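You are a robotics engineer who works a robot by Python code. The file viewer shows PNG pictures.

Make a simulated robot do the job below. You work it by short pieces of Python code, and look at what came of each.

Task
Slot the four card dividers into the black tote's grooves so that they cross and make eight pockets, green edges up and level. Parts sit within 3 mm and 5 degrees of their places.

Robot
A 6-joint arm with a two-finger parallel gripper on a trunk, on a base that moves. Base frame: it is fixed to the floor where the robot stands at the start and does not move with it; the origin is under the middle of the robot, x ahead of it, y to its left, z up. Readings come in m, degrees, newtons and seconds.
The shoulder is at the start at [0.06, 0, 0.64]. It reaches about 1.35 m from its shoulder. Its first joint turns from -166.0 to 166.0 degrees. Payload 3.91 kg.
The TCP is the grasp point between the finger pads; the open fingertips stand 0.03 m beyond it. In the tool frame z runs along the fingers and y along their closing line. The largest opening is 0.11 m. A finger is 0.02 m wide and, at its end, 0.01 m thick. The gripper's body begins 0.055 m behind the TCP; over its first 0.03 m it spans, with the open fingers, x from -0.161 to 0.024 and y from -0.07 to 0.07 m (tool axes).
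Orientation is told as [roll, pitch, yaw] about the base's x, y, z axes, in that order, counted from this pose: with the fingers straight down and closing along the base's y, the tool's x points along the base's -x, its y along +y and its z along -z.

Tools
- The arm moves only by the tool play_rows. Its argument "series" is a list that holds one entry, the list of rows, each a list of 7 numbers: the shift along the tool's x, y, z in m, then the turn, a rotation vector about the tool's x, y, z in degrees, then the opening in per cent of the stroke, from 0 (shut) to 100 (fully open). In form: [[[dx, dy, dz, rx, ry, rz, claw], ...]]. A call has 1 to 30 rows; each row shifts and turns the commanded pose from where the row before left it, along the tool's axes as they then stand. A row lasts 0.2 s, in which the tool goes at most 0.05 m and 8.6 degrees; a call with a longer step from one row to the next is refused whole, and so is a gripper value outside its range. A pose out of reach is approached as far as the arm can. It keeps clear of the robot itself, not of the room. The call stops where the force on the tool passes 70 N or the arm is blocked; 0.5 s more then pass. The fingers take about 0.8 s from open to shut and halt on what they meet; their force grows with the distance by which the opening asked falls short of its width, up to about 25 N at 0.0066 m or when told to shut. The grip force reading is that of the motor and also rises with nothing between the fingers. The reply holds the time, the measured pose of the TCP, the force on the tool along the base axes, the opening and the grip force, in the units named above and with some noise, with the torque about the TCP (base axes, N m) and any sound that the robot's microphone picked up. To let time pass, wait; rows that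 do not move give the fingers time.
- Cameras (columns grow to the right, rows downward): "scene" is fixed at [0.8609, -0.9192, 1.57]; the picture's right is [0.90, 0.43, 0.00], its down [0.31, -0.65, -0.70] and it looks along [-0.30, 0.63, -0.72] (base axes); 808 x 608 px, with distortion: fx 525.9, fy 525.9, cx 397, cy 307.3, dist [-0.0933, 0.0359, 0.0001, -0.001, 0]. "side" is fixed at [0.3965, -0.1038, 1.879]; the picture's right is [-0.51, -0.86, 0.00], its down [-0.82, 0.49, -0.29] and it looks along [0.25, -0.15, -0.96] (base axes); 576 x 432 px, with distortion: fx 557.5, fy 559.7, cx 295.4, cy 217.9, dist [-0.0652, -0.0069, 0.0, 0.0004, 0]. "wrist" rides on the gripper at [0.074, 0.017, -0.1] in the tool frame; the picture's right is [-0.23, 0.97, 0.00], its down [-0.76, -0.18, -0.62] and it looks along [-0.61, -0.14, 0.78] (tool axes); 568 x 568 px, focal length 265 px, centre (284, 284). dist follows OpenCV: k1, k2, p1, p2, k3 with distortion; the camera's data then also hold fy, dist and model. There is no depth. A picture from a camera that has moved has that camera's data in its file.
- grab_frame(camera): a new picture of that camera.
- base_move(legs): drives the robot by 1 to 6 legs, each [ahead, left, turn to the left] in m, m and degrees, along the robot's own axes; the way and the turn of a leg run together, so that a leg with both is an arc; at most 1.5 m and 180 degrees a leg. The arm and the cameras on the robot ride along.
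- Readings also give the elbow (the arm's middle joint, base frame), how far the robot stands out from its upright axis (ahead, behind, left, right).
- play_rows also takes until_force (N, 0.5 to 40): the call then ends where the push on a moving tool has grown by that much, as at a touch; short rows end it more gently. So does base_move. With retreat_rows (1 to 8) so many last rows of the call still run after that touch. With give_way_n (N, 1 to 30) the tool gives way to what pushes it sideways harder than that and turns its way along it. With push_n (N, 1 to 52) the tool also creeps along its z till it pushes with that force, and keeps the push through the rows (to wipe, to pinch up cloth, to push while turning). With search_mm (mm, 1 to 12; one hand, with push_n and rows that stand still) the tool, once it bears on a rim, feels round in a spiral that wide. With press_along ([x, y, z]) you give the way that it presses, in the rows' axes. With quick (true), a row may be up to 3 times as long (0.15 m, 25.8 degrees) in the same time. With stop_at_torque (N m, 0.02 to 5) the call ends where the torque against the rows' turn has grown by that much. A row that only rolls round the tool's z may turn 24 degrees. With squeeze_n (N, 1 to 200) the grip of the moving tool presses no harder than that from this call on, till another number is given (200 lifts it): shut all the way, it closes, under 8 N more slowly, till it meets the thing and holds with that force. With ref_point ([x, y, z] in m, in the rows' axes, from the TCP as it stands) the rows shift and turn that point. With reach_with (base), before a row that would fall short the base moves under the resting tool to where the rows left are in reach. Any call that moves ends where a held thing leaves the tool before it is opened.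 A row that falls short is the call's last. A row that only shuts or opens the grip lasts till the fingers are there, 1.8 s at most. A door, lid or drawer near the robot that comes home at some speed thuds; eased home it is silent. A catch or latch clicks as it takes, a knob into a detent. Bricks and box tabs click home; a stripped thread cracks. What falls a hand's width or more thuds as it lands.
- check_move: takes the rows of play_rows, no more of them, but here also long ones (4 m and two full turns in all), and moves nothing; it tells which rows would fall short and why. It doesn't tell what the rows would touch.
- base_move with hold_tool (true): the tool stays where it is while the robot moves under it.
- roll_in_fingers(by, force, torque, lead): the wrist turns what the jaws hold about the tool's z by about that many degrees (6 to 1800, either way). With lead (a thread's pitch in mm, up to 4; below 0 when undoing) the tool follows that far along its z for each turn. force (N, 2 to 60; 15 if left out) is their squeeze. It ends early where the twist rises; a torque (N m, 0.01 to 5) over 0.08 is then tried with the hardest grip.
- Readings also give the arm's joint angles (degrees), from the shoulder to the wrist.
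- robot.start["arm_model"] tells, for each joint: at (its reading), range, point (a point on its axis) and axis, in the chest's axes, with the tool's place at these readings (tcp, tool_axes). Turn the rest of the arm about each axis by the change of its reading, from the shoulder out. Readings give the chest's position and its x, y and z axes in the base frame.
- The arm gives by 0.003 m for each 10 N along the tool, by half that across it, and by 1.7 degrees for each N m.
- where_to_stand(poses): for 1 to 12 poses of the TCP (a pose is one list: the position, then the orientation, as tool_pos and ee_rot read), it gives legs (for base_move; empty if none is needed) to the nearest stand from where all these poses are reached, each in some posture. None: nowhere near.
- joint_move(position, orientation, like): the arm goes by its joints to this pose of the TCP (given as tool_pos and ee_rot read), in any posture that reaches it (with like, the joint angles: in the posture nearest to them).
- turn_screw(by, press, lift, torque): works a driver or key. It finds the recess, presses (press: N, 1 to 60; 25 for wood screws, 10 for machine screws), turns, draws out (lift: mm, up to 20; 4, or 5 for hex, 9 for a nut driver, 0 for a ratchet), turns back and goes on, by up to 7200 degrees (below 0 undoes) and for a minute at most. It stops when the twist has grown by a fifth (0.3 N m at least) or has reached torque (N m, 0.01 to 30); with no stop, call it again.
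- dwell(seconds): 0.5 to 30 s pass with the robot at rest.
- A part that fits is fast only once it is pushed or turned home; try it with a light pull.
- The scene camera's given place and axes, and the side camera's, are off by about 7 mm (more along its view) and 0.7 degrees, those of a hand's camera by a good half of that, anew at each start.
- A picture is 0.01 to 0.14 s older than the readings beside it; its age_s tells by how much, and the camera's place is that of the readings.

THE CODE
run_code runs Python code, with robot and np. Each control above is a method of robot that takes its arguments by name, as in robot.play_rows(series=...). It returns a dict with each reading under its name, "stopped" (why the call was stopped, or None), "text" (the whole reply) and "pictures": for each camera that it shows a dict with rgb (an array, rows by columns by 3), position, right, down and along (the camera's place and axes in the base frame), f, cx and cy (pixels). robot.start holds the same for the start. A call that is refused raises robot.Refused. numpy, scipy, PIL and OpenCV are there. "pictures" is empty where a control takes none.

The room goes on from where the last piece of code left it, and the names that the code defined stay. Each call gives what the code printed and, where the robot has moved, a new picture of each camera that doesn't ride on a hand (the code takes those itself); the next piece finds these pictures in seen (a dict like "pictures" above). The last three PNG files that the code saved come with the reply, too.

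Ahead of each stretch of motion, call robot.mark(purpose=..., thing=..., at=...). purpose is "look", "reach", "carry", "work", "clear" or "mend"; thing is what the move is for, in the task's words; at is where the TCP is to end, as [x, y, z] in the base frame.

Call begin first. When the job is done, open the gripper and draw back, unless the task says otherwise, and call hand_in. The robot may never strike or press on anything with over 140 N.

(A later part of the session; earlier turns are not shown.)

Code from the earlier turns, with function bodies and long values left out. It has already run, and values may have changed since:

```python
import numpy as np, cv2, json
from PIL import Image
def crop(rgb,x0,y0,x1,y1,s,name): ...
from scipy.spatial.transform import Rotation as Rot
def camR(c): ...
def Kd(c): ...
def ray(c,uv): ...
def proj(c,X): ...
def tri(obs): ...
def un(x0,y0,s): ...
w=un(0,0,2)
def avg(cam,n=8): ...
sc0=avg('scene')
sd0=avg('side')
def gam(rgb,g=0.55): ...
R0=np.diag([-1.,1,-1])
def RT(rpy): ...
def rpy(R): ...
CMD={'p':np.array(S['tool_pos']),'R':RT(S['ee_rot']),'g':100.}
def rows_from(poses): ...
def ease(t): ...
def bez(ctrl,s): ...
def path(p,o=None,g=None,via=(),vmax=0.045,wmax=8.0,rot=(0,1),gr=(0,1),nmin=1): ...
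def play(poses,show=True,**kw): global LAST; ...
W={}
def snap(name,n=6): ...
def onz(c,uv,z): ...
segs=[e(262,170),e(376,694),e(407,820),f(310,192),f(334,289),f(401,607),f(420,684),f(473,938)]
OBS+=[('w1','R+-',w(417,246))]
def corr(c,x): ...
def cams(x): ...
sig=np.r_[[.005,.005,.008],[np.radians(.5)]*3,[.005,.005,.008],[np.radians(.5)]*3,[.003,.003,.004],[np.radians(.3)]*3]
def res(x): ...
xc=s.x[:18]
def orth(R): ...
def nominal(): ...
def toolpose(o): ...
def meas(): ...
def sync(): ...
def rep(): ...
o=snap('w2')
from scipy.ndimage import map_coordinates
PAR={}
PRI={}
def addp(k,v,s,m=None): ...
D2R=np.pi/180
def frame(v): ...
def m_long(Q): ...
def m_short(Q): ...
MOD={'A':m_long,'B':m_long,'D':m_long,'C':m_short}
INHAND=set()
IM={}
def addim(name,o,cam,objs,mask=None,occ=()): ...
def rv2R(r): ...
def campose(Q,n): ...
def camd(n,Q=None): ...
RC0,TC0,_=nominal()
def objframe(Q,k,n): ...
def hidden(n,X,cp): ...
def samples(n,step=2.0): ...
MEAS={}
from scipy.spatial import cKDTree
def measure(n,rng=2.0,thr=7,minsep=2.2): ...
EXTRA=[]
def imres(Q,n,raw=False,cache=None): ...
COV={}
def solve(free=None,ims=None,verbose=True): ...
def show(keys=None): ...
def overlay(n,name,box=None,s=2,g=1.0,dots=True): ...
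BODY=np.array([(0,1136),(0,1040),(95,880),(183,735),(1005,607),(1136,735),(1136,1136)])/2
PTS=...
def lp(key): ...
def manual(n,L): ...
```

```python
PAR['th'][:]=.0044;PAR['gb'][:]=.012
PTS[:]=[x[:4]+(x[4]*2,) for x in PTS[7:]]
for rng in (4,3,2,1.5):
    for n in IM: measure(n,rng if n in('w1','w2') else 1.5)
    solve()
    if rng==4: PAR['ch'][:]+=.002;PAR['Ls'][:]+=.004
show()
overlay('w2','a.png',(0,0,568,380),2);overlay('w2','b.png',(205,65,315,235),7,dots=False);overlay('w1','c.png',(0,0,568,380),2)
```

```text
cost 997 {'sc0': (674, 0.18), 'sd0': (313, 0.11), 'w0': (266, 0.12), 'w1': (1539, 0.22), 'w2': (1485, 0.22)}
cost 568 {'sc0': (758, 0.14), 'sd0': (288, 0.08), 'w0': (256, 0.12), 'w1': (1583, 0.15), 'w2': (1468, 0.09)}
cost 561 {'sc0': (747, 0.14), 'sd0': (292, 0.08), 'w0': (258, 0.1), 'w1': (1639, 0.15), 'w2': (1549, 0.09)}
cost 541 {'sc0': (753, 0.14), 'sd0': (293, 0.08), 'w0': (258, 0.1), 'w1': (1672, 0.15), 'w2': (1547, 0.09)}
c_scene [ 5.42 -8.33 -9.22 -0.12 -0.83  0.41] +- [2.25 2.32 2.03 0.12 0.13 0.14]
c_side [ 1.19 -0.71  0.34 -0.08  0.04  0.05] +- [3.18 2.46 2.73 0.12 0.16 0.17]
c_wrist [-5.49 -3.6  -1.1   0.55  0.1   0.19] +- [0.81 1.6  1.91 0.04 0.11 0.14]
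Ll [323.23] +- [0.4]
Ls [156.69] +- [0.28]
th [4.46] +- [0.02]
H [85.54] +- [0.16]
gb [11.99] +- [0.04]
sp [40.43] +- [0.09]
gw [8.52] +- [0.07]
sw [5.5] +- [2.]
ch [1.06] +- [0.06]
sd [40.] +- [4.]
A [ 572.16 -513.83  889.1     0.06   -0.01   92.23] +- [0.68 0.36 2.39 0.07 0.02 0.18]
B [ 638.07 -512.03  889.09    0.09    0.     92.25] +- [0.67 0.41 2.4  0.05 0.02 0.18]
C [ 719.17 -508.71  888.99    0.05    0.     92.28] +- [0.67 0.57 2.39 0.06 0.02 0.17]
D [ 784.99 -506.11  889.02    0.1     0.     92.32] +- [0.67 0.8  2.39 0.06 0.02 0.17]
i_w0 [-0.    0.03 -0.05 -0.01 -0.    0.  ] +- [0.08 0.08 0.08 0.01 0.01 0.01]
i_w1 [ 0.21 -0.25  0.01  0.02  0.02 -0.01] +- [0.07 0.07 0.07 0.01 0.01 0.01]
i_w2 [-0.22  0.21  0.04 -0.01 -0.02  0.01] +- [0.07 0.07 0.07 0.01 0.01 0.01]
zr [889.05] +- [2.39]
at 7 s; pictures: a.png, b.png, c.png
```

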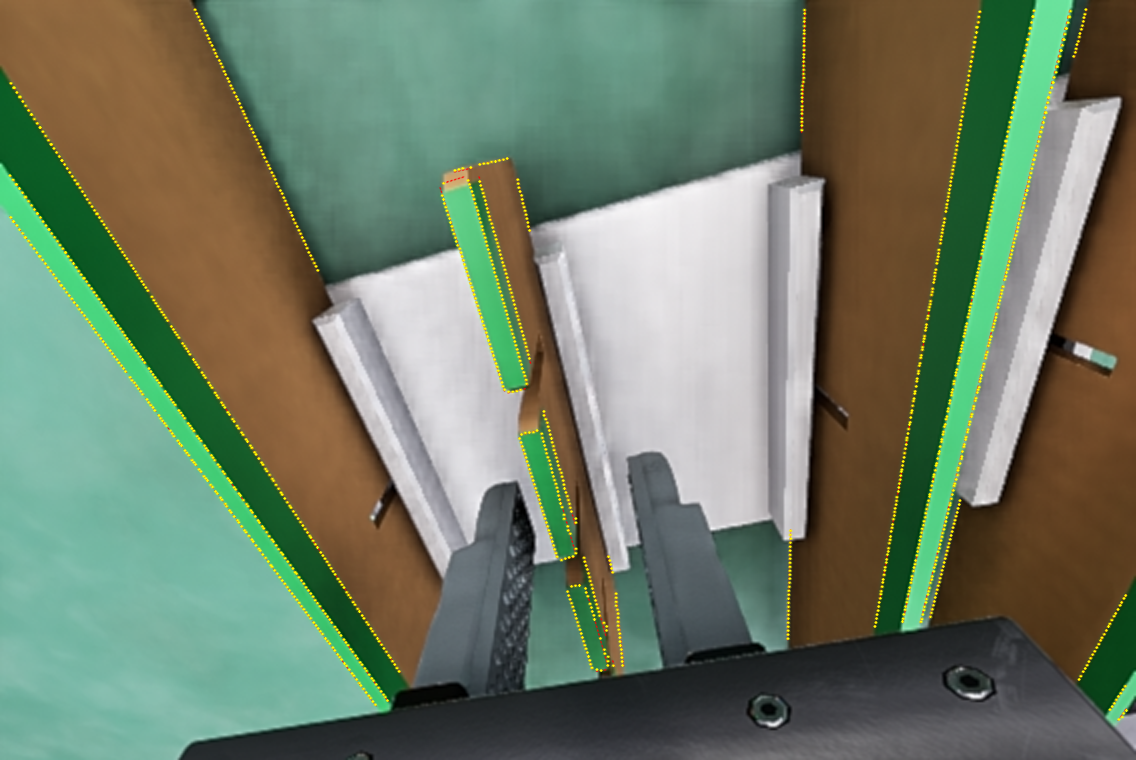

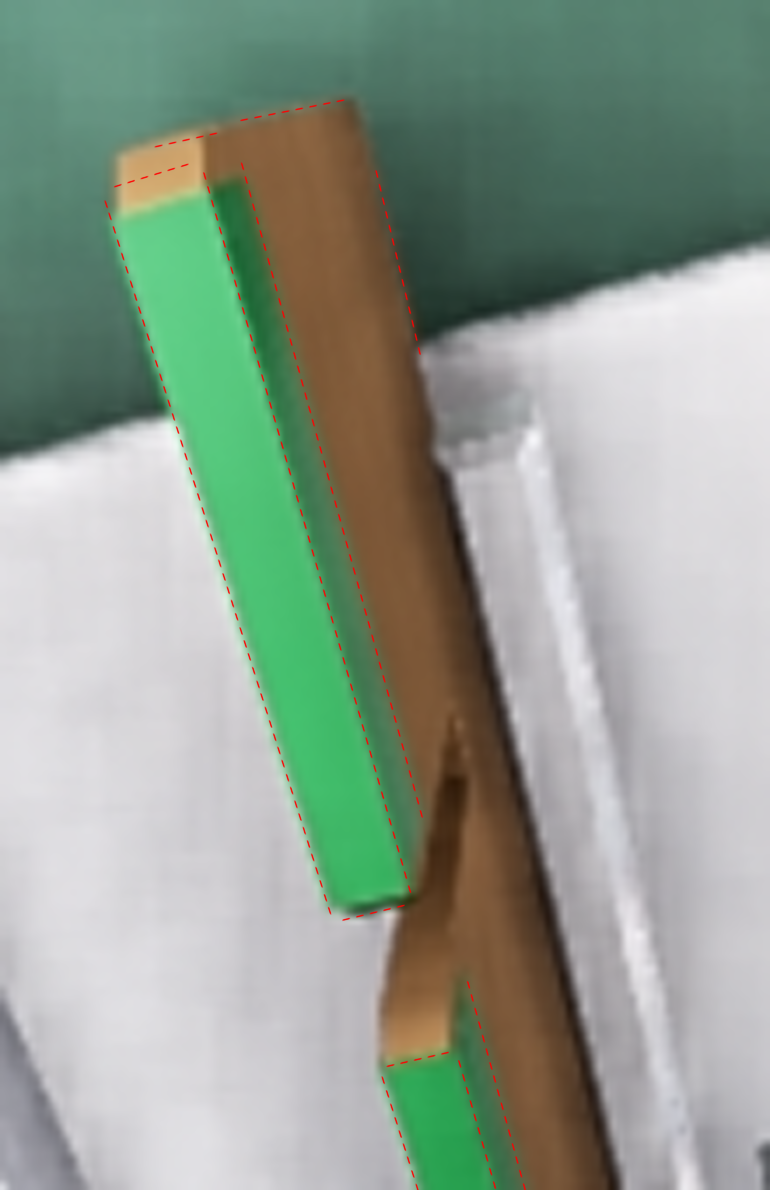

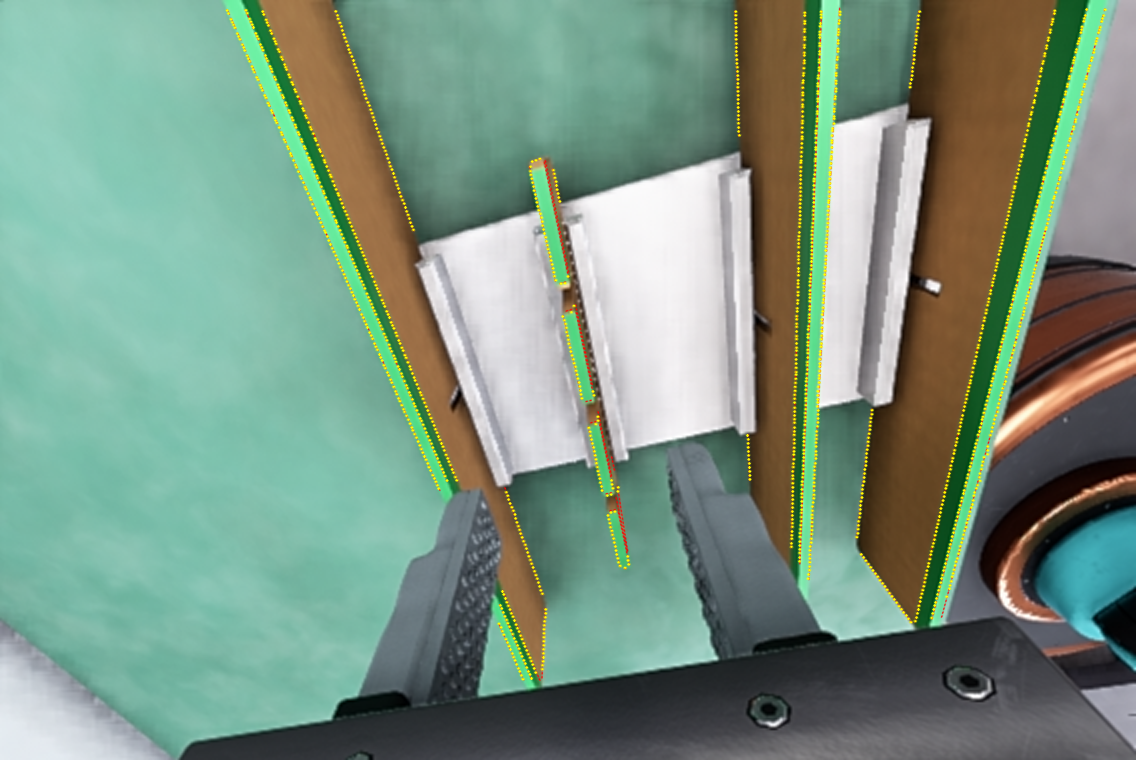

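```python
PAR['ch'][:]=.0025
for rng in (2,1.5):
    for n in IM: measure(n,rng if n in('w1','w2') else 1.5)
    solve()
show(['c_wrist','C','ch','Ls','sp','gw','i_w1'])
def toolcam():
    Rc,tc,_=nominal();x=PAR['c_wrist'];c=dict(W['w0']);c['position']=tc+Rc@x[:3];c['right'],c['down'],c['along']=(Rc@rv2R(x[3:])).T;c['cx']-=.5;c['cy']-=.5;return c
def onplane(c,uv,ax,val):
    o,v=ray(c,uv);return o+v*(val-o[ax])/v[ax]
tcam=toolcam();print(tcam['position'],nominal()[1:])
for q in [(208,788),(355,768),(769,710),(970,683)]: print(onplane(tcam,w(*q),0,0.024)*1000)
def drawf(n,box,s):
    o=W[n];x0,y0,x1,y1=box;im=cv2.resize(gam(o['rgbf'][y0:y1,x0:x1],.8),None,fx=s,fy=s,interpolation=cv2.INTER_CUBIC)
    T=lambda uv:tuple((((uv-[x0,y0]+.5)*s-.5)*16).round().astype(int).tolist())
    for sg in (-1,1):
        y=sg*o['width']/2;U=proj(toolcam(),np.array([[.01,y,-.05],[.01,y,.03],[-.01,y,.03],[-.01,y,-.05]]))
        for i in range(3): cv2.line(im,T(U[i]),T(U[i+1]),(255,0,0),1,cv2.LINE_AA,4)
    return im
Image.fromarray(drawf('w0',(100,195,520,380),3)).save('a.png');Image.fromarray(drawf('w1',(160,205,430,365),5)).save('b.png');Image.fromarray(drawf('w2',(160,205,430,365),5)).save('c.png')
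```

```text
cost 578 {'sc0': (749, 0.14), 'sd0': (292, 0.09), 'w0': (257, 0.12), 'w1': (1650, 0.16), 'w2': (1547, 0.09)}
cost 576 {'sc0': (745, 0.14), 'sd0': (291, 0.09), 'w0': (257, 0.12), 'w1': (1672, 0.15), 'w2': (1551, 0.09)}
c_wrist [-5.6  -3.69  0.39  0.63  0.15  0.11] +- [0.81 1.6  1.91 0.04 0.11 0.14]
C [ 719.27 -507.74  887.68    0.06    0.     92.39] +- [0.66 0.57 2.39 0.06 0.02 0.17]
ch [2.18] +- [0.05]
Ls [156.89] +- [0.26]
sp [40.55] +- [0.08]
gw [8.67] +- [0.07]
i_w1 [ 0.17 -0.35 -0.08  0.04  0.02 -0.01] +- [0.07 0.07 0.07 0.01 0.01 0.01]
[ 0.0768  0.0137 -0.0981] (array([ 0.073 ,  0.0185, -0.1007]), array([0.0009, 0.0008, 0.0001]))
[ 24.     -46.7224 -61.153 ]
[ 24.     -25.8199 -61.2523]
[ 24.      24.496  -61.2768]
[ 24.      45.2015 -61.4281]
at 7 s; pictures: a.png, b.png, c.png
```

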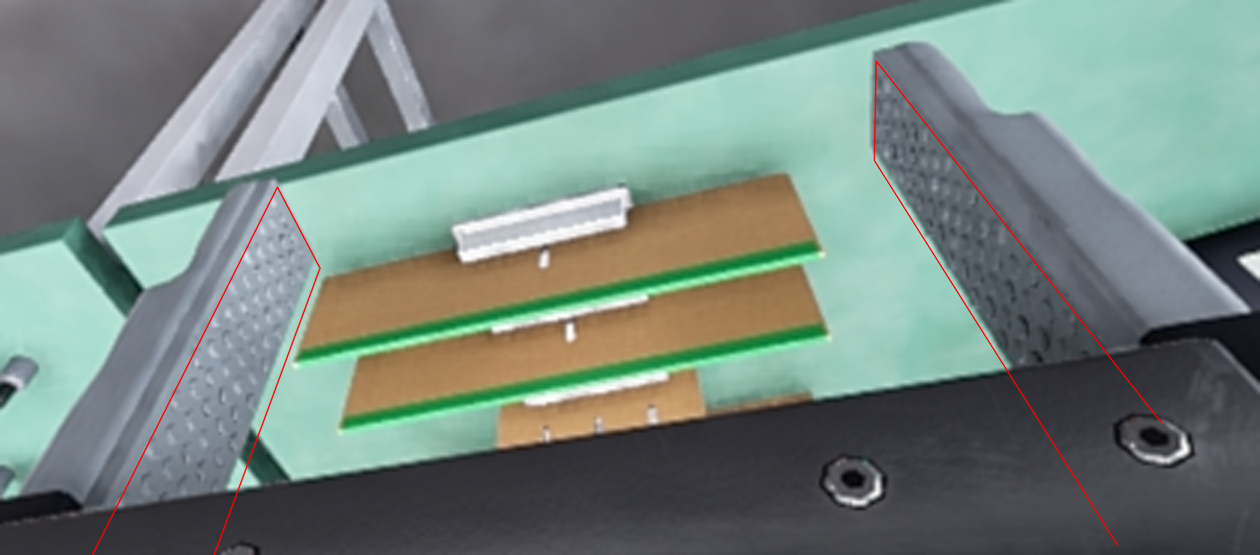

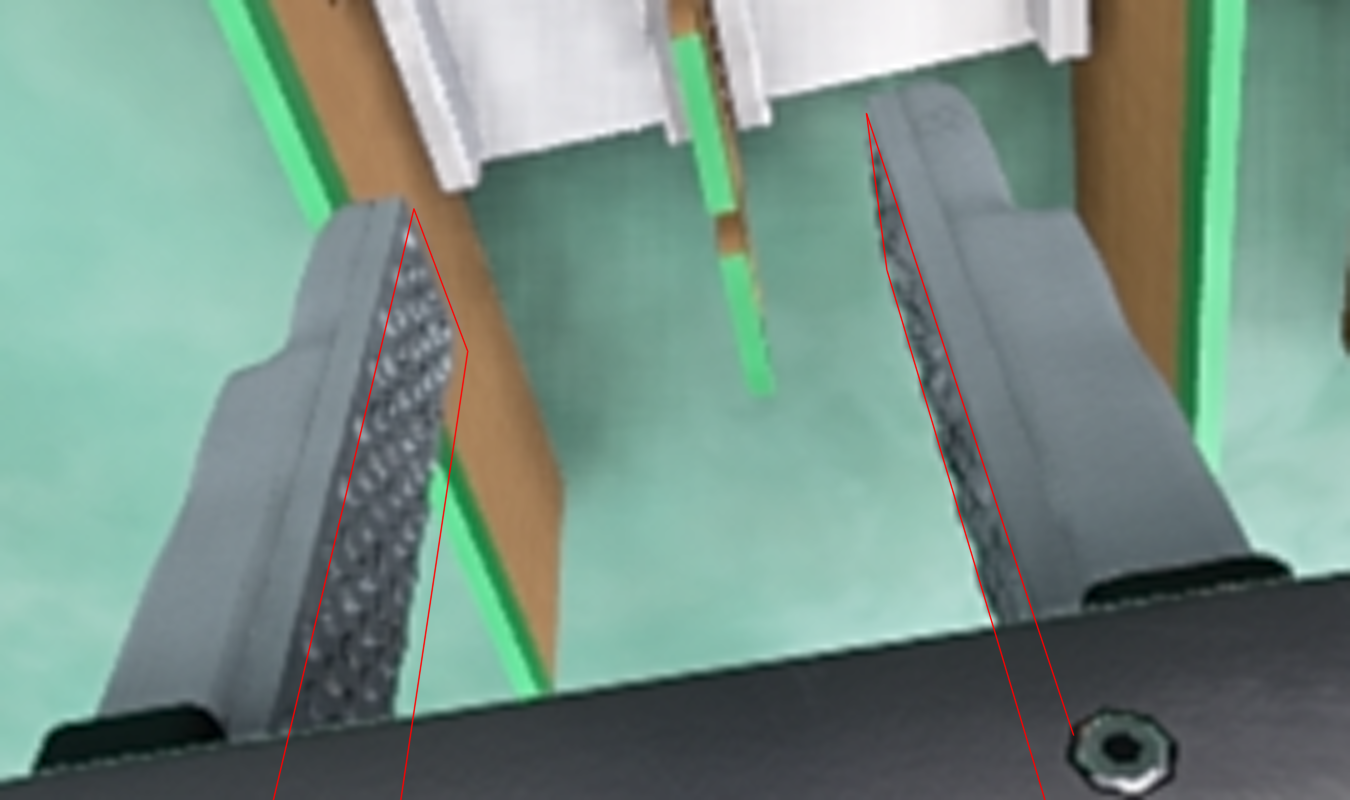

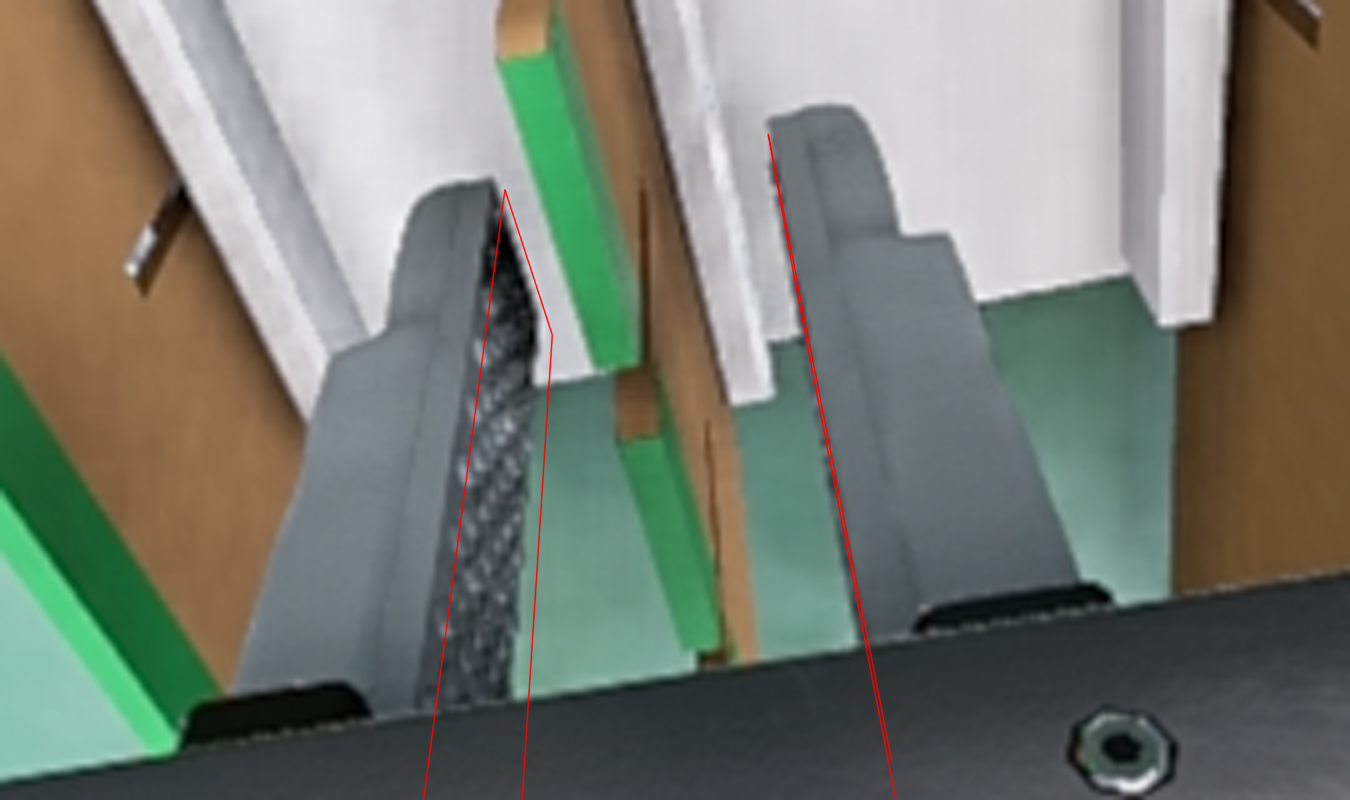

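```python
def mkRC(a,b):
    a*=D2R;b*=D2R;r_=np.array([-np.sin(a),np.cos(a),0]);al=np.array([-np.sin(b)*np.cos(a),-np.sin(b)*np.sin(a),np.cos(b)]);return np.stack([r_,np.cross(al,r_),al],1)
nominal_est=nominal
print(nominal_est()[0].T)
RC0=mkRC(13.25,38.63);TC0=np.array([0.0738,0.0174,-0.1003]);print(RC0.T)
def nominal(): return RC0,TC0,None
def toolcam(Q=None):
    x=(Q or PAR)['c_wrist'];c=dict(W['w0']);c['position']=TC0+RC0@x[:3];c['right'],c['down'],c['along']=(RC0@rv2R(x[3:])).T;c['cx']-=.5;c['cy']-=.5;return c
addp('fing',[.0105,.03,0],[.001,.0015,.0007])
u0=un(100,195,3);u1=un(160,205,5)
FP=[(1,-.055,u0(275,181)),(1,.055,u0(875,51)),(-1,-.055,u0(317,266)),(-1,.055,u0(874,155)),(1,-.025,u1(406,197)),(1,.025,u1(867,98)),(1,-.01455,u1(493,180)),(1,.01455,u1(768,119))]
SCR=[w(*q) for q in [(208,788),(355,768),(769,710),(970,683)]]
def ex_grip(Q):
    c=toolcam(Q);fx,fz,fy=Q['fing']
    U=proj(c,np.array([[s*fx,y+np.sign(y)*fy,fz] for s,y,_ in FP]))-np.array([x[2] for x in FP])
    X=np.array([onplane(c,q,0,.024) for q in SCR])
    return np.r_[U.ravel()/.9,(X[0,1]+X[3,1])/.0003,(X[1,1]+X[2,1])/.0003,(X[0,2]-X[3,2])/.0002]
EXTRA.append(ex_grip)
for it in range(2):
    solve()
    for n in IM: measure(n,1.5)
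solve();show()
p,R=toolpose(W['w2']);print(p,rpy(R),R.T@(PAR['C'][:3]-p)*1000)
```

```text
[[-0.2283  0.9736  0.0007]
 [-0.7609 -0.1779 -0.624 ]
 [-0.6074 -0.143   0.7814]]
[[-0.2292  0.9734  0.    ]
 [-0.7604 -0.179  -0.6243]
 [-0.6077 -0.1431  0.7812]]
cost 613 {'sc0': (745, 0.14), 'sd0': (291, 0.1), 'w0': (257, 0.15), 'w1': (1672, 0.16), 'w2': (1551, 0.1)}
cost 593 {'sc0': (734, 0.14), 'sd0': (290, 0.09), 'w0': (257, 0.15), 'w1': (1671, 0.16), 'w2': (1545, 0.1)}
cost 594 {'sc0': (735, 0.14), 'sd0': (293, 0.1), 'w0': (257, 0.15), 'w1': (1672, 0.16), 'w2': (1546, 0.1)}
c_scene [  4.49 -12.71  -5.77  -0.33  -0.8    0.48] +- [1.33 1.91 1.46 0.12 0.08 0.07]
c_side [ 1.13  0.32  2.69 -0.04  0.05  0.16] +- [3.16 2.41 2.11 0.12 0.16 0.07]
c_wrist [-3.4  -2.26 -1.09  0.68 -0.04  0.2 ] +- [0.14 0.82 1.17 0.04 0.04 0.06]
Ll [321.59] +- [0.33]
Ls [156.53] +- [0.25]
th [4.45] +- [0.02]
H [85.26] +- [0.15]
gb [11.95] +- [0.04]
sp [40.41] +- [0.07]
gw [8.65] +- [0.07]
sw [5.5] +- [2.]
ch [2.22] +- [0.05]
sd [40.] +- [4.]
A [ 571.2  -513.08  890.14    0.03    0.02   92.07] +- [0.23 0.31 1.35 0.07 0.02 0.07]
B [ 636.8  -511.    890.22    0.01    0.01   92.12] +- [0.18 0.33 1.35 0.05 0.02 0.07]
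C [ 717.62 -507.51  890.04   -0.02    0.01   92.19] +- [0.14 0.35 1.35 0.05 0.02 0.07]
D [ 783.36 -505.75  890.14    0.07    0.01   92.27] +- [0.16 0.52 1.35 0.06 0.02 0.07]
i_w0 [-0.03 -0.03 -0.04  0.01 -0.01  0.01] +- [0.08 0.08 0.08 0.01 0.01 0.01]
i_w1 [ 0.21 -0.4  -0.02  0.04  0.02 -0.01] +- [0.07 0.07 0.07 0.01 0.01 0.01]
i_w2 [-0.26  0.41  0.04 -0.04 -0.01  0.01] +- [0.07 0.07 0.07 0.01 0.01 0.01]
zr [890.13] +- [1.35]
fing [10.56 30.86  0.93] +- [0.23 1.29 0.25]
[ 0.7147 -0.5071  0.8884] [-0.2179 -0.3238 92.2151] [ 0.5118 -2.9169 -1.6445]
at 7 s; pictures: none, as the robot has not moved
```

```python
sync()
robot.mark(purpose='reach',thing='short card divider',at=[0.7176,-0.5075,0.880])
pp=path([0.7176,-0.5075,0.880],[0,0,92.2],14,nmin=3)
pp+=[(pp[-1][0],pp[-1][1],0.)]
r=play(pp)
o=snap('w3');rep()
crop(o['rgb'],0,0,568,568,2,'a.png')
```

```text
meas [ 0.7147 -0.5071  0.8884] [-0.2179 -0.3238 92.2151] off [-2.1062 -0.703  -0.6144] [-0.2179 -0.3238  0.0151]
t: 8.1
tool_pos: [0.7183, -0.5078, 0.8815]
ee_rot: [0.4, 0.1, 92.0]
force: [-0.4, -0.3, 0.4]
torque: [-0.01, 0.03, -0.01]
width: 0.0038
grasp_force: 25.2
joint angles: [37.6, 24.0, 0.0, 78.5, -0.2, 77.4, -129.7]
elbow: [0.2815, -0.1734, 1.1616]
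joints allow a turn about the tool's z of: [300.0, -40.0]
robot x, y, heading: [-0.0026, -0.002, -0.1]
stands out: [0.784, 0.305, 0.305, 0.609]
chest position: [0.0631, -0.0015, 0.6394]
chest axes: [[1.0, 0.0, -0.0041], [0.0, 1.0, 0.0024], [0.0041, -0.0024, 1.0]]
cmd [ 0.7176 -0.5075  0.88  ] [ 0.   0.  92.2]
meas [ 0.7159 -0.5069  0.8799] [ 0.2799  0.1381 92.1711] off [-1.6891  0.6456 -0.0615] [ 0.2799  0.1381 -0.0289]
at 8 s; pictures: scene, side, a.png
```

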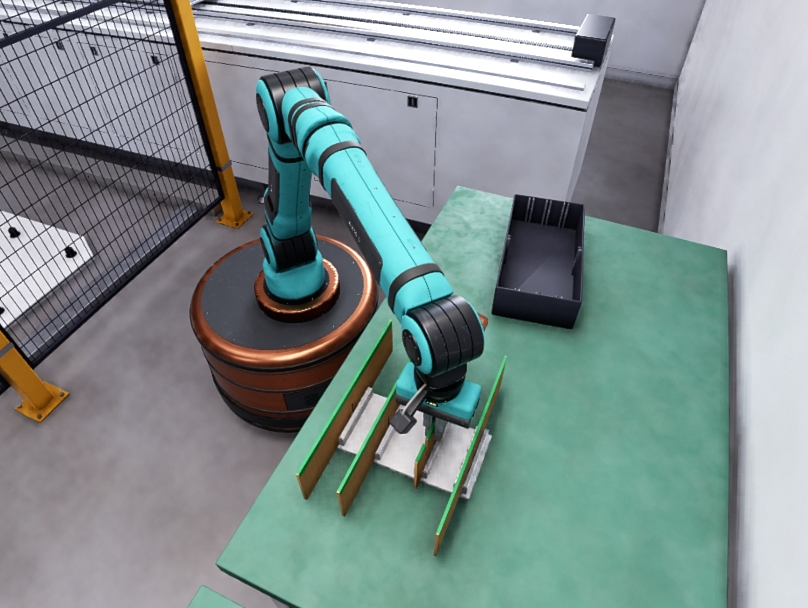

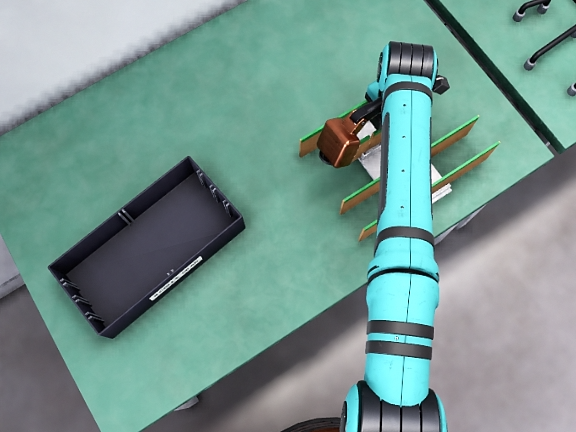

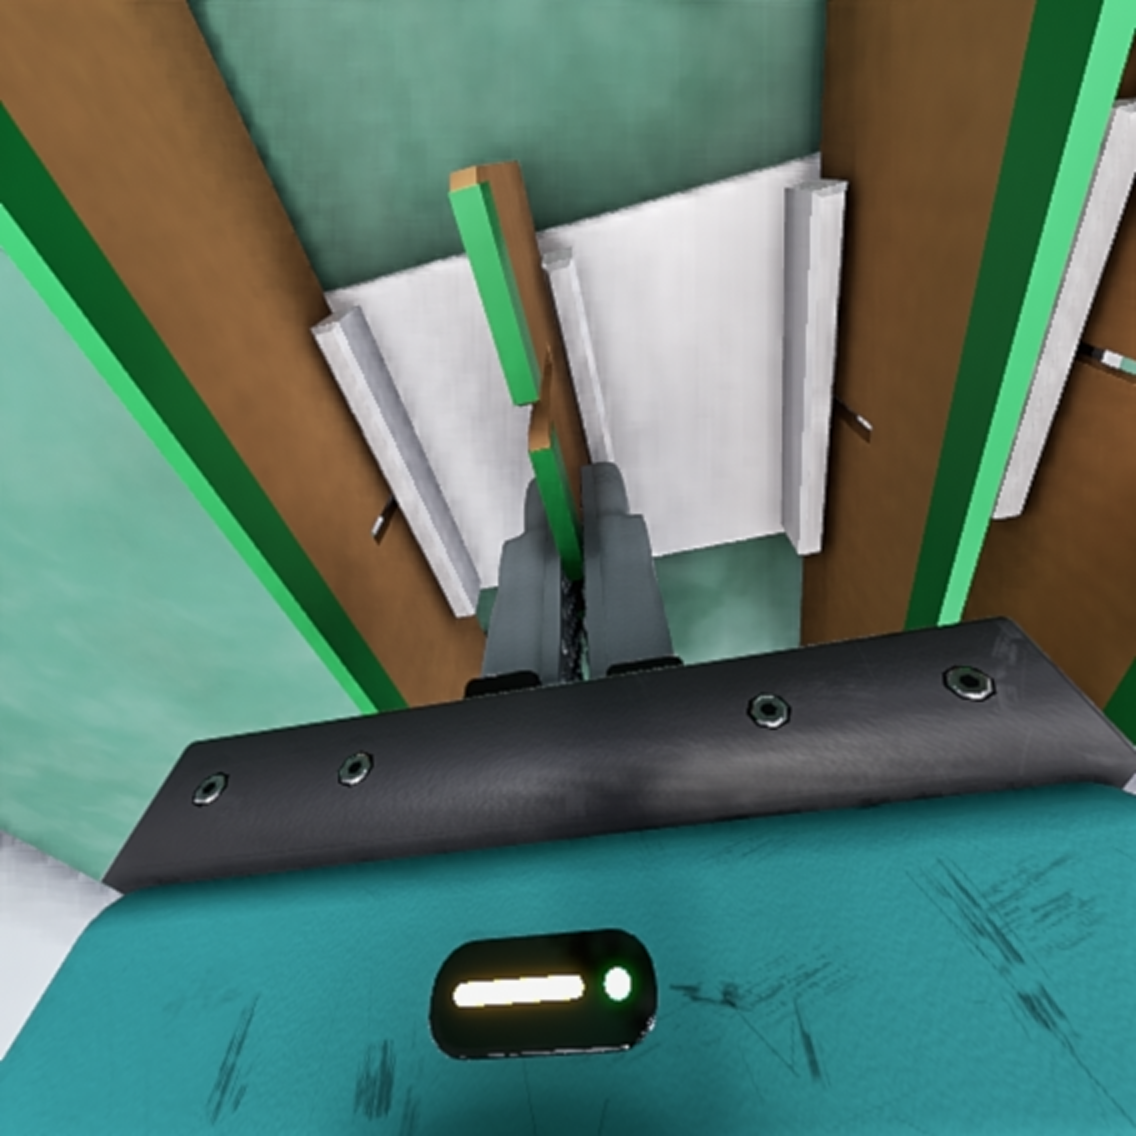

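```python
for k,o in W.items():
    p,R=toolpose(o);print(k,(o['tool_pos']-p)*1000,o['ee_rot']-rpy(R))
FCL=[np.array([(460,700),(498,538),(522,478),(537,478),(566,575),(580,570),(578,458),(620,455),(650,515),(690,660)])/2]
addim('w3',W['w3'],'wrist',list('ABD'),[BODY]+FCL)
measure('w3',4);print(np.median(np.abs(imres(PAR,'w3',True))))
old=PRI['i_w3'];PRI['i_w3']=(np.zeros(6),np.array([.001]*3+[.15*D2R]*3))
solve(['i_w3'],['w3']);measure('w3',2);solve(['i_w3'],['w3']);show(['i_w2','i_w3']);PRI['i_w3']=old
# tote: u along its length, v across, w up, origin at the rim's middle
addp('T',[0.759,0.004,0.874,0,0,100.5*D2R],[.02,.02,.02,.03*D2R,.03*D2R,1*D2R])
addp('Tl',0.335,.005);addp('Tw',0.165,.005);addp('Th',0.077,.005);addp('tw',0.003,.0007);addp('tf',0.003,.001)
def m_tote(Q):
    a,b,h,t,fl=Q['Tl'][0]/2,Q['Tw'][0]/2,Q['Th'][0],Q['tw'][0],Q['tf'][0];E=[];B=[((-a,-b,-h),(a,b,-h+fl))]
    for s in (-1,1):
        E+=[[(-a,s*b,0),(a,s*b,0)],[(s*a,-b,0),(s*a,b,0)],[(-a,s*b,-h),(a,s*b,-h)],[(s*a,-b,-h),(s*a,b,-h)],[(s*a,-b,0),(s*a,-b,-h)],[(s*a,b,0),(s*a,b,-h)]]
    B+=[((-a,-b,-h),(a,-b+t,0)),((-a,b-t,-h),(a,b,0)),((-a,-b,-h),(-a+t,b,0)),((a-t,-b,-h),(a,b,0))]
    return np.array(E),B
MOD['T']=m_tote
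for cn,k,uv in OBS:
    if k[0]=='T':
        def mk(k):
            sv=1 if k[1]=='-' else -1;su=1 if k[2]=='+' else -1
            return lambda Q:(su*(Q['Tl'][0]/2-.001),sv*(Q['Tw'][0]/2-.001),-Q['Th'][0]*(len(k)==4))
        PTS.append(({'scene':'sc0','side':'sd0'}[cn],'T',mk(k),uv,1.))
solve(['T','Tl','Tw','Th'],['sc0','sd0'])
for n in ('sc0','sd0'): IM[n]['objs'].append('T')
for it in range(2):
    for n in IM: measure(n,1.5)
    solve()
show(['c_wrist','T','Tl','Tw','Th','Ll','Ls','H','zr','i_w1','i_w2','i_w3'])
overlay('sd0','a.png',(35,145,255,345),5,.6);overlay('sc0','b.png',(480,185,600,335),6,.6)
```

```text
w0 [ 0.3042 -0.3937 -0.2635] [-0.0576 -0.0148  0.0279]
w1 [ 0.7945 -1.8454 -0.3684] [ 0.1509  0.0093 -0.0761]
w2 [ 2.3062 -0.797  -0.3856] [ 0.0179 -0.0762 -0.1151]
w3 [ 2.3891 -0.9456  1.5615] [ 0.1201 -0.0381 -0.1711]
2.7188023694391075
cost 130 {'w3': (119, 0.14)}
cost 61 {'w3': (893, 0.08)}
i_w2 [-0.26  0.41  0.04 -0.04 -0.01  0.01] +- [0.07 0.07 0.07 0.01 0.01 0.01]
i_w3 [-1.95  0.45  0.27 -0.12 -0.04 -0.04] +- [0.24 0.76 0.61 0.03 0.02 0.02]
cost 206 {'sc0': (735, 0.14), 'sd0': (293, 0.1)}
cost 1152 {'sc0': (942, 0.15), 'sd0': (629, 0.09), 'w0': (257, 0.18), 'w1': (1671, 0.18), 'w2': (1546, 0.12), 'w3': (1062, 0.11)}
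cost 1144 {'sc0': (916, 0.15), 'sd0': (642, 0.09), 'w0': (257, 0.18), 'w1': (1668, 0.18), 'w2': (1547, 0.12), 'w3': (1053, 0.11)}
c_wrist [-3.35 -0.87 -3.46  0.7  -0.06  0.36] +- [0.14 0.81 1.14 0.03 0.04 0.06]
T [755.71   2.77 877.48   0.01   0.01 100.31] +- [0.53 0.67 1.47 0.03 0.03 0.08]
Tl [331.83] +- [0.52]
Tw [164.59] +- [0.25]
Th [77.39] +- [0.34]
Ll [321.45] +- [0.31]
Ls [156.37] +- [0.24]
H [85.12] +- [0.14]
zr [892.98] +- [1.33]
i_w1 [ 0.6  -0.52 -0.02  0.05  0.06  0.02] +- [0.06 0.07 0.07 0.01 0.01 0.01]
i_w2 [ 0.38  0.31 -0.03 -0.02  0.02  0.04] +- [0.06 0.06 0.06 0.01 0.01 0.01]
i_w3 [-1.05  0.25  0.08 -0.04 -0.07 -0.05] +- [0.06 0.07 0.07 0.01 0.01 0.01]
at 8 s; pictures: a.png, b.png
```

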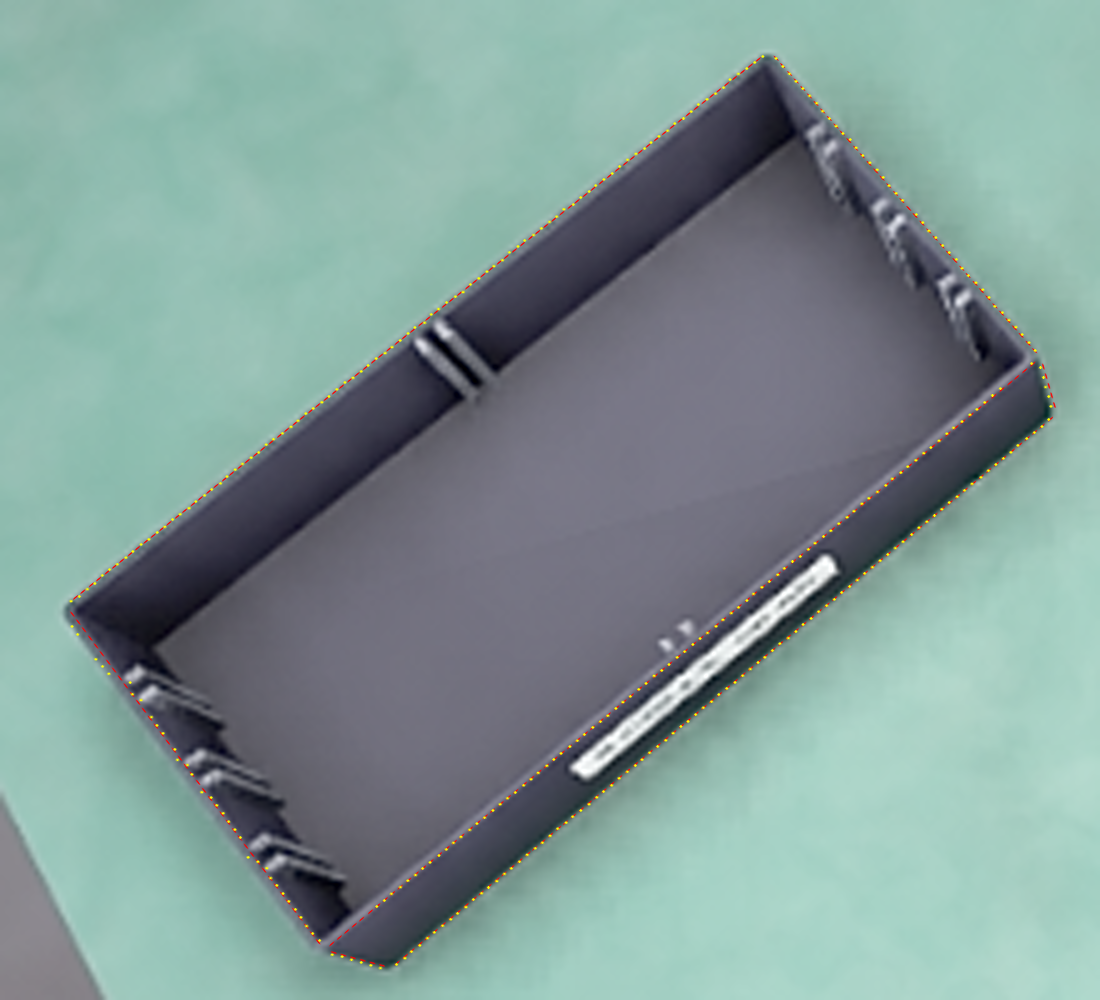

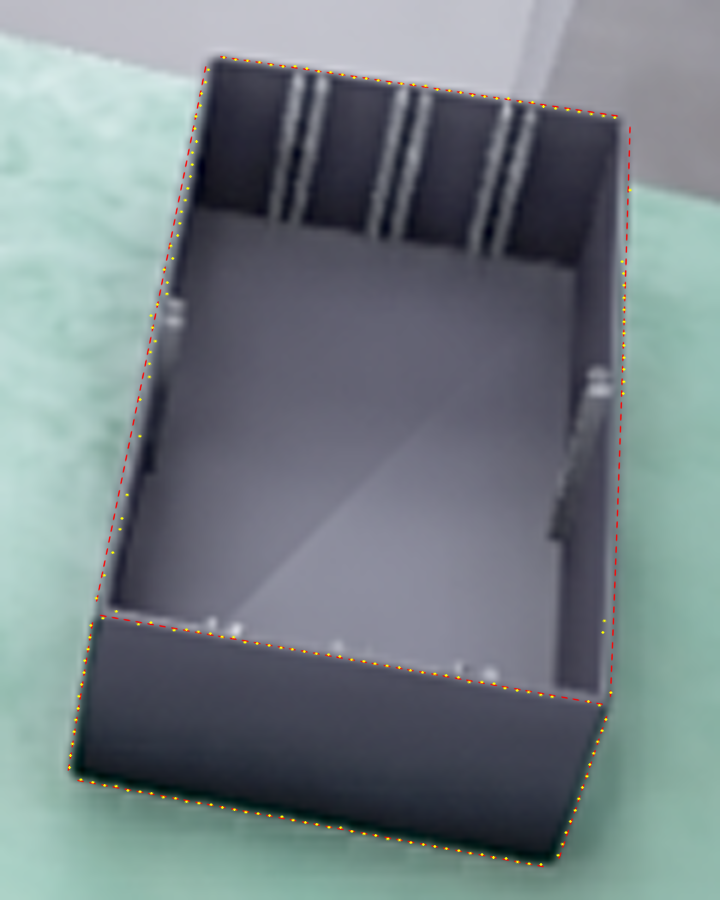

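```python
def setprior(n):
    o=IM[n];Rt=RT(o['ee_rot']);p1,R1=toolpose(o)
    Rm=orth(Rt+R1);pm=(p1+o['tool_pos'])/2
    m=np.r_[o['R'].T@(pm+Rm@TC0-o['position']),Rot.from_matrix(o['R'].T@Rm@RC0).as_rotvec()]
    PRI['i_'+n]=(m,np.array([.00065]*3+[.06*D2R]*3))
for n in ['w0','w1','w2','w3']: setprior(n)
for it in range(2):
    solve()
    for n in IM: measure(n,1.5)
show()
def vis(n):
    o=IM[n];x=PAR['i_'+n];R=o['R']@rv2R(x[3:])@RC0.T;return o['position']+o['R']@x[:3]-R@TC0,R
def vsync(n):
    p,R=vis(n);print('vis',p,rpy(R),'off',(p-CMD['p'])*1000,rpy(R)-rpy(CMD['R']));CMD['p'],CMD['R']=p,R
vsync('w3')
T=PAR['T'];p0=CMD['p'].copy()
robot.mark(purpose='carry',thing='short card divider',at=[float(T[0]),float(T[1]),0.878])
pp=path([T[0],T[1],0.975],[0,0,T[5]/D2R-90],via=[[p0[0],p0[1],1.08],[T[0],T[1],1.03]],rot=(.18,1))
print(len(pp),robot.check_move(series=[rows_from(pp)])['text'])
r=play(pp)
o=snap('w4');rep()
crop(gam(o['rgbf'],.7),0,0,568,568,2,'a.png')
```

```text
cost 572 {'sc0': (916, 0.13), 'sd0': (642, 0.08), 'w0': (257, 0.07), 'w1': (1668, 0.14), 'w2': (1547, 0.09), 'w3': (1053, 0.09)}
cost 562 {'sc0': (929, 0.14), 'sd0': (633, 0.08), 'w0': (256, 0.07), 'w1': (1671, 0.14), 'w2': (1537, 0.09), 'w3': (1037, 0.09)}
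c_scene [ 1.67 -6.99 -2.03  0.01 -0.63  0.28] +- [1.3  1.37 1.98 0.06 0.09 0.08]
c_side [-1.36  0.34 11.33  0.08  0.29  0.09] +- [2.44 1.98 2.53 0.1  0.12 0.1 ]
c_wrist [-3.38 -1.95 -1.22  0.42 -0.04  0.06] +- [0.18 0.82 1.3  0.05 0.07 0.08]
Ll [320.83] +- [0.59]
Ls [154.6] +- [0.37]
th [4.42] +- [0.02]
H [84.76] +- [0.2]
gb [11.9] +- [0.04]
sp [39.98] +- [0.1]
gw [8.42] +- [0.07]
sw [5.5] +- [2.]
ch [2.05] +- [0.05]
sd [40.] +- [4.]
A [ 572.96 -514.03  892.07    0.09    0.     92.27] +- [0.45 0.57 1.44 0.07 0.02 0.1 ]
B [ 637.97 -511.55  892.26    0.06    0.     92.26] +- [0.41 0.59 1.44 0.05 0.02 0.1 ]
C [ 717.9  -508.02  892.12   -0.11    0.     92.23] +- [0.4  0.6  1.44 0.06 0.02 0.1 ]
D [ 783.   -505.87  892.13   -0.09   -0.01   92.25] +- [0.46 0.73 1.44 0.06 0.02 0.1 ]
i_w0 [-0.28 -0.12  0.07 -0.01 -0.02  0.04] +- [0.58 0.52 0.6  0.05 0.05 0.04]
i_w1 [-0.09 -1.62 -0.22 -0.01  0.04  0.06] +- [0.38 0.41 0.4  0.04 0.04 0.03]
i_w2 [-0.72  0.62 -0.39  0.02  0.01  0.11] +- [0.37 0.41 0.39 0.04 0.04 0.03]
zr [892.15] +- [1.44]
fing [10.44 29.16  0.62] +- [0.23 1.29 0.3 ]
i_w3 [-2.47  0.44 -0.46 -0.02 -0.01  0.03] +- [0.39 0.55 0.5  0.04 0.04 0.04]
T [754.82  -0.76 877.29   0.    -0.   100.55] +- [0.95 1.18 1.56 0.03 0.03 0.11]
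Tl [329.67] +- [0.76]
Tw [163.49] +- [0.38]
Th [76.88] +- [0.36]
tw [3.] +- [0.7]
tf [3.] +- [1.]
vis [ 0.7184 -0.5072  0.8806] [ 0.2865  0.1114 92.1403] off [0.7745 0.2665 0.5906] [ 0.2865  0.1114 -0.0597]
20 every row is in reach
t: 13.5
tool_pos: [0.7556, -0.0016, 0.9732]
ee_rot: [-0.1, -0.4, 10.6]
force: [-0.6, -0.3, 1.1]
torque: [0.04, 0.0, 0.01]
width: 0.0038
grasp_force: 24.8
joint angles: [0.1, 9.4, 0.0, 89.2, -0.1, 80.8, -10.7]
elbow: [0.2028, -0.0009, 1.2216]
joints allow a turn about the tool's z of: [180.0, -160.0]
robot x, y, heading: [-0.0026, -0.002, -0.1]
stands out: [0.92, 0.305, 0.305, 0.305]
chest position: [0.0627, -0.0001, 0.6403]
chest axes: [[1.0, 0.0, -0.0039], [0.0, 1.0, 0.0], [0.0039, 0.0, 1.0]]
cmd [ 0.7548 -0.0008  0.975 ] [ 0.      0.     10.5486]
meas [ 0.7553 -0.0001  0.9733] [-0.1351 -0.3329 10.7744] off [ 0.4438  0.6385 -1.7282] [-0.1351 -0.3329  0.2258]
at 14 s; pictures: scene, side, a.png
```

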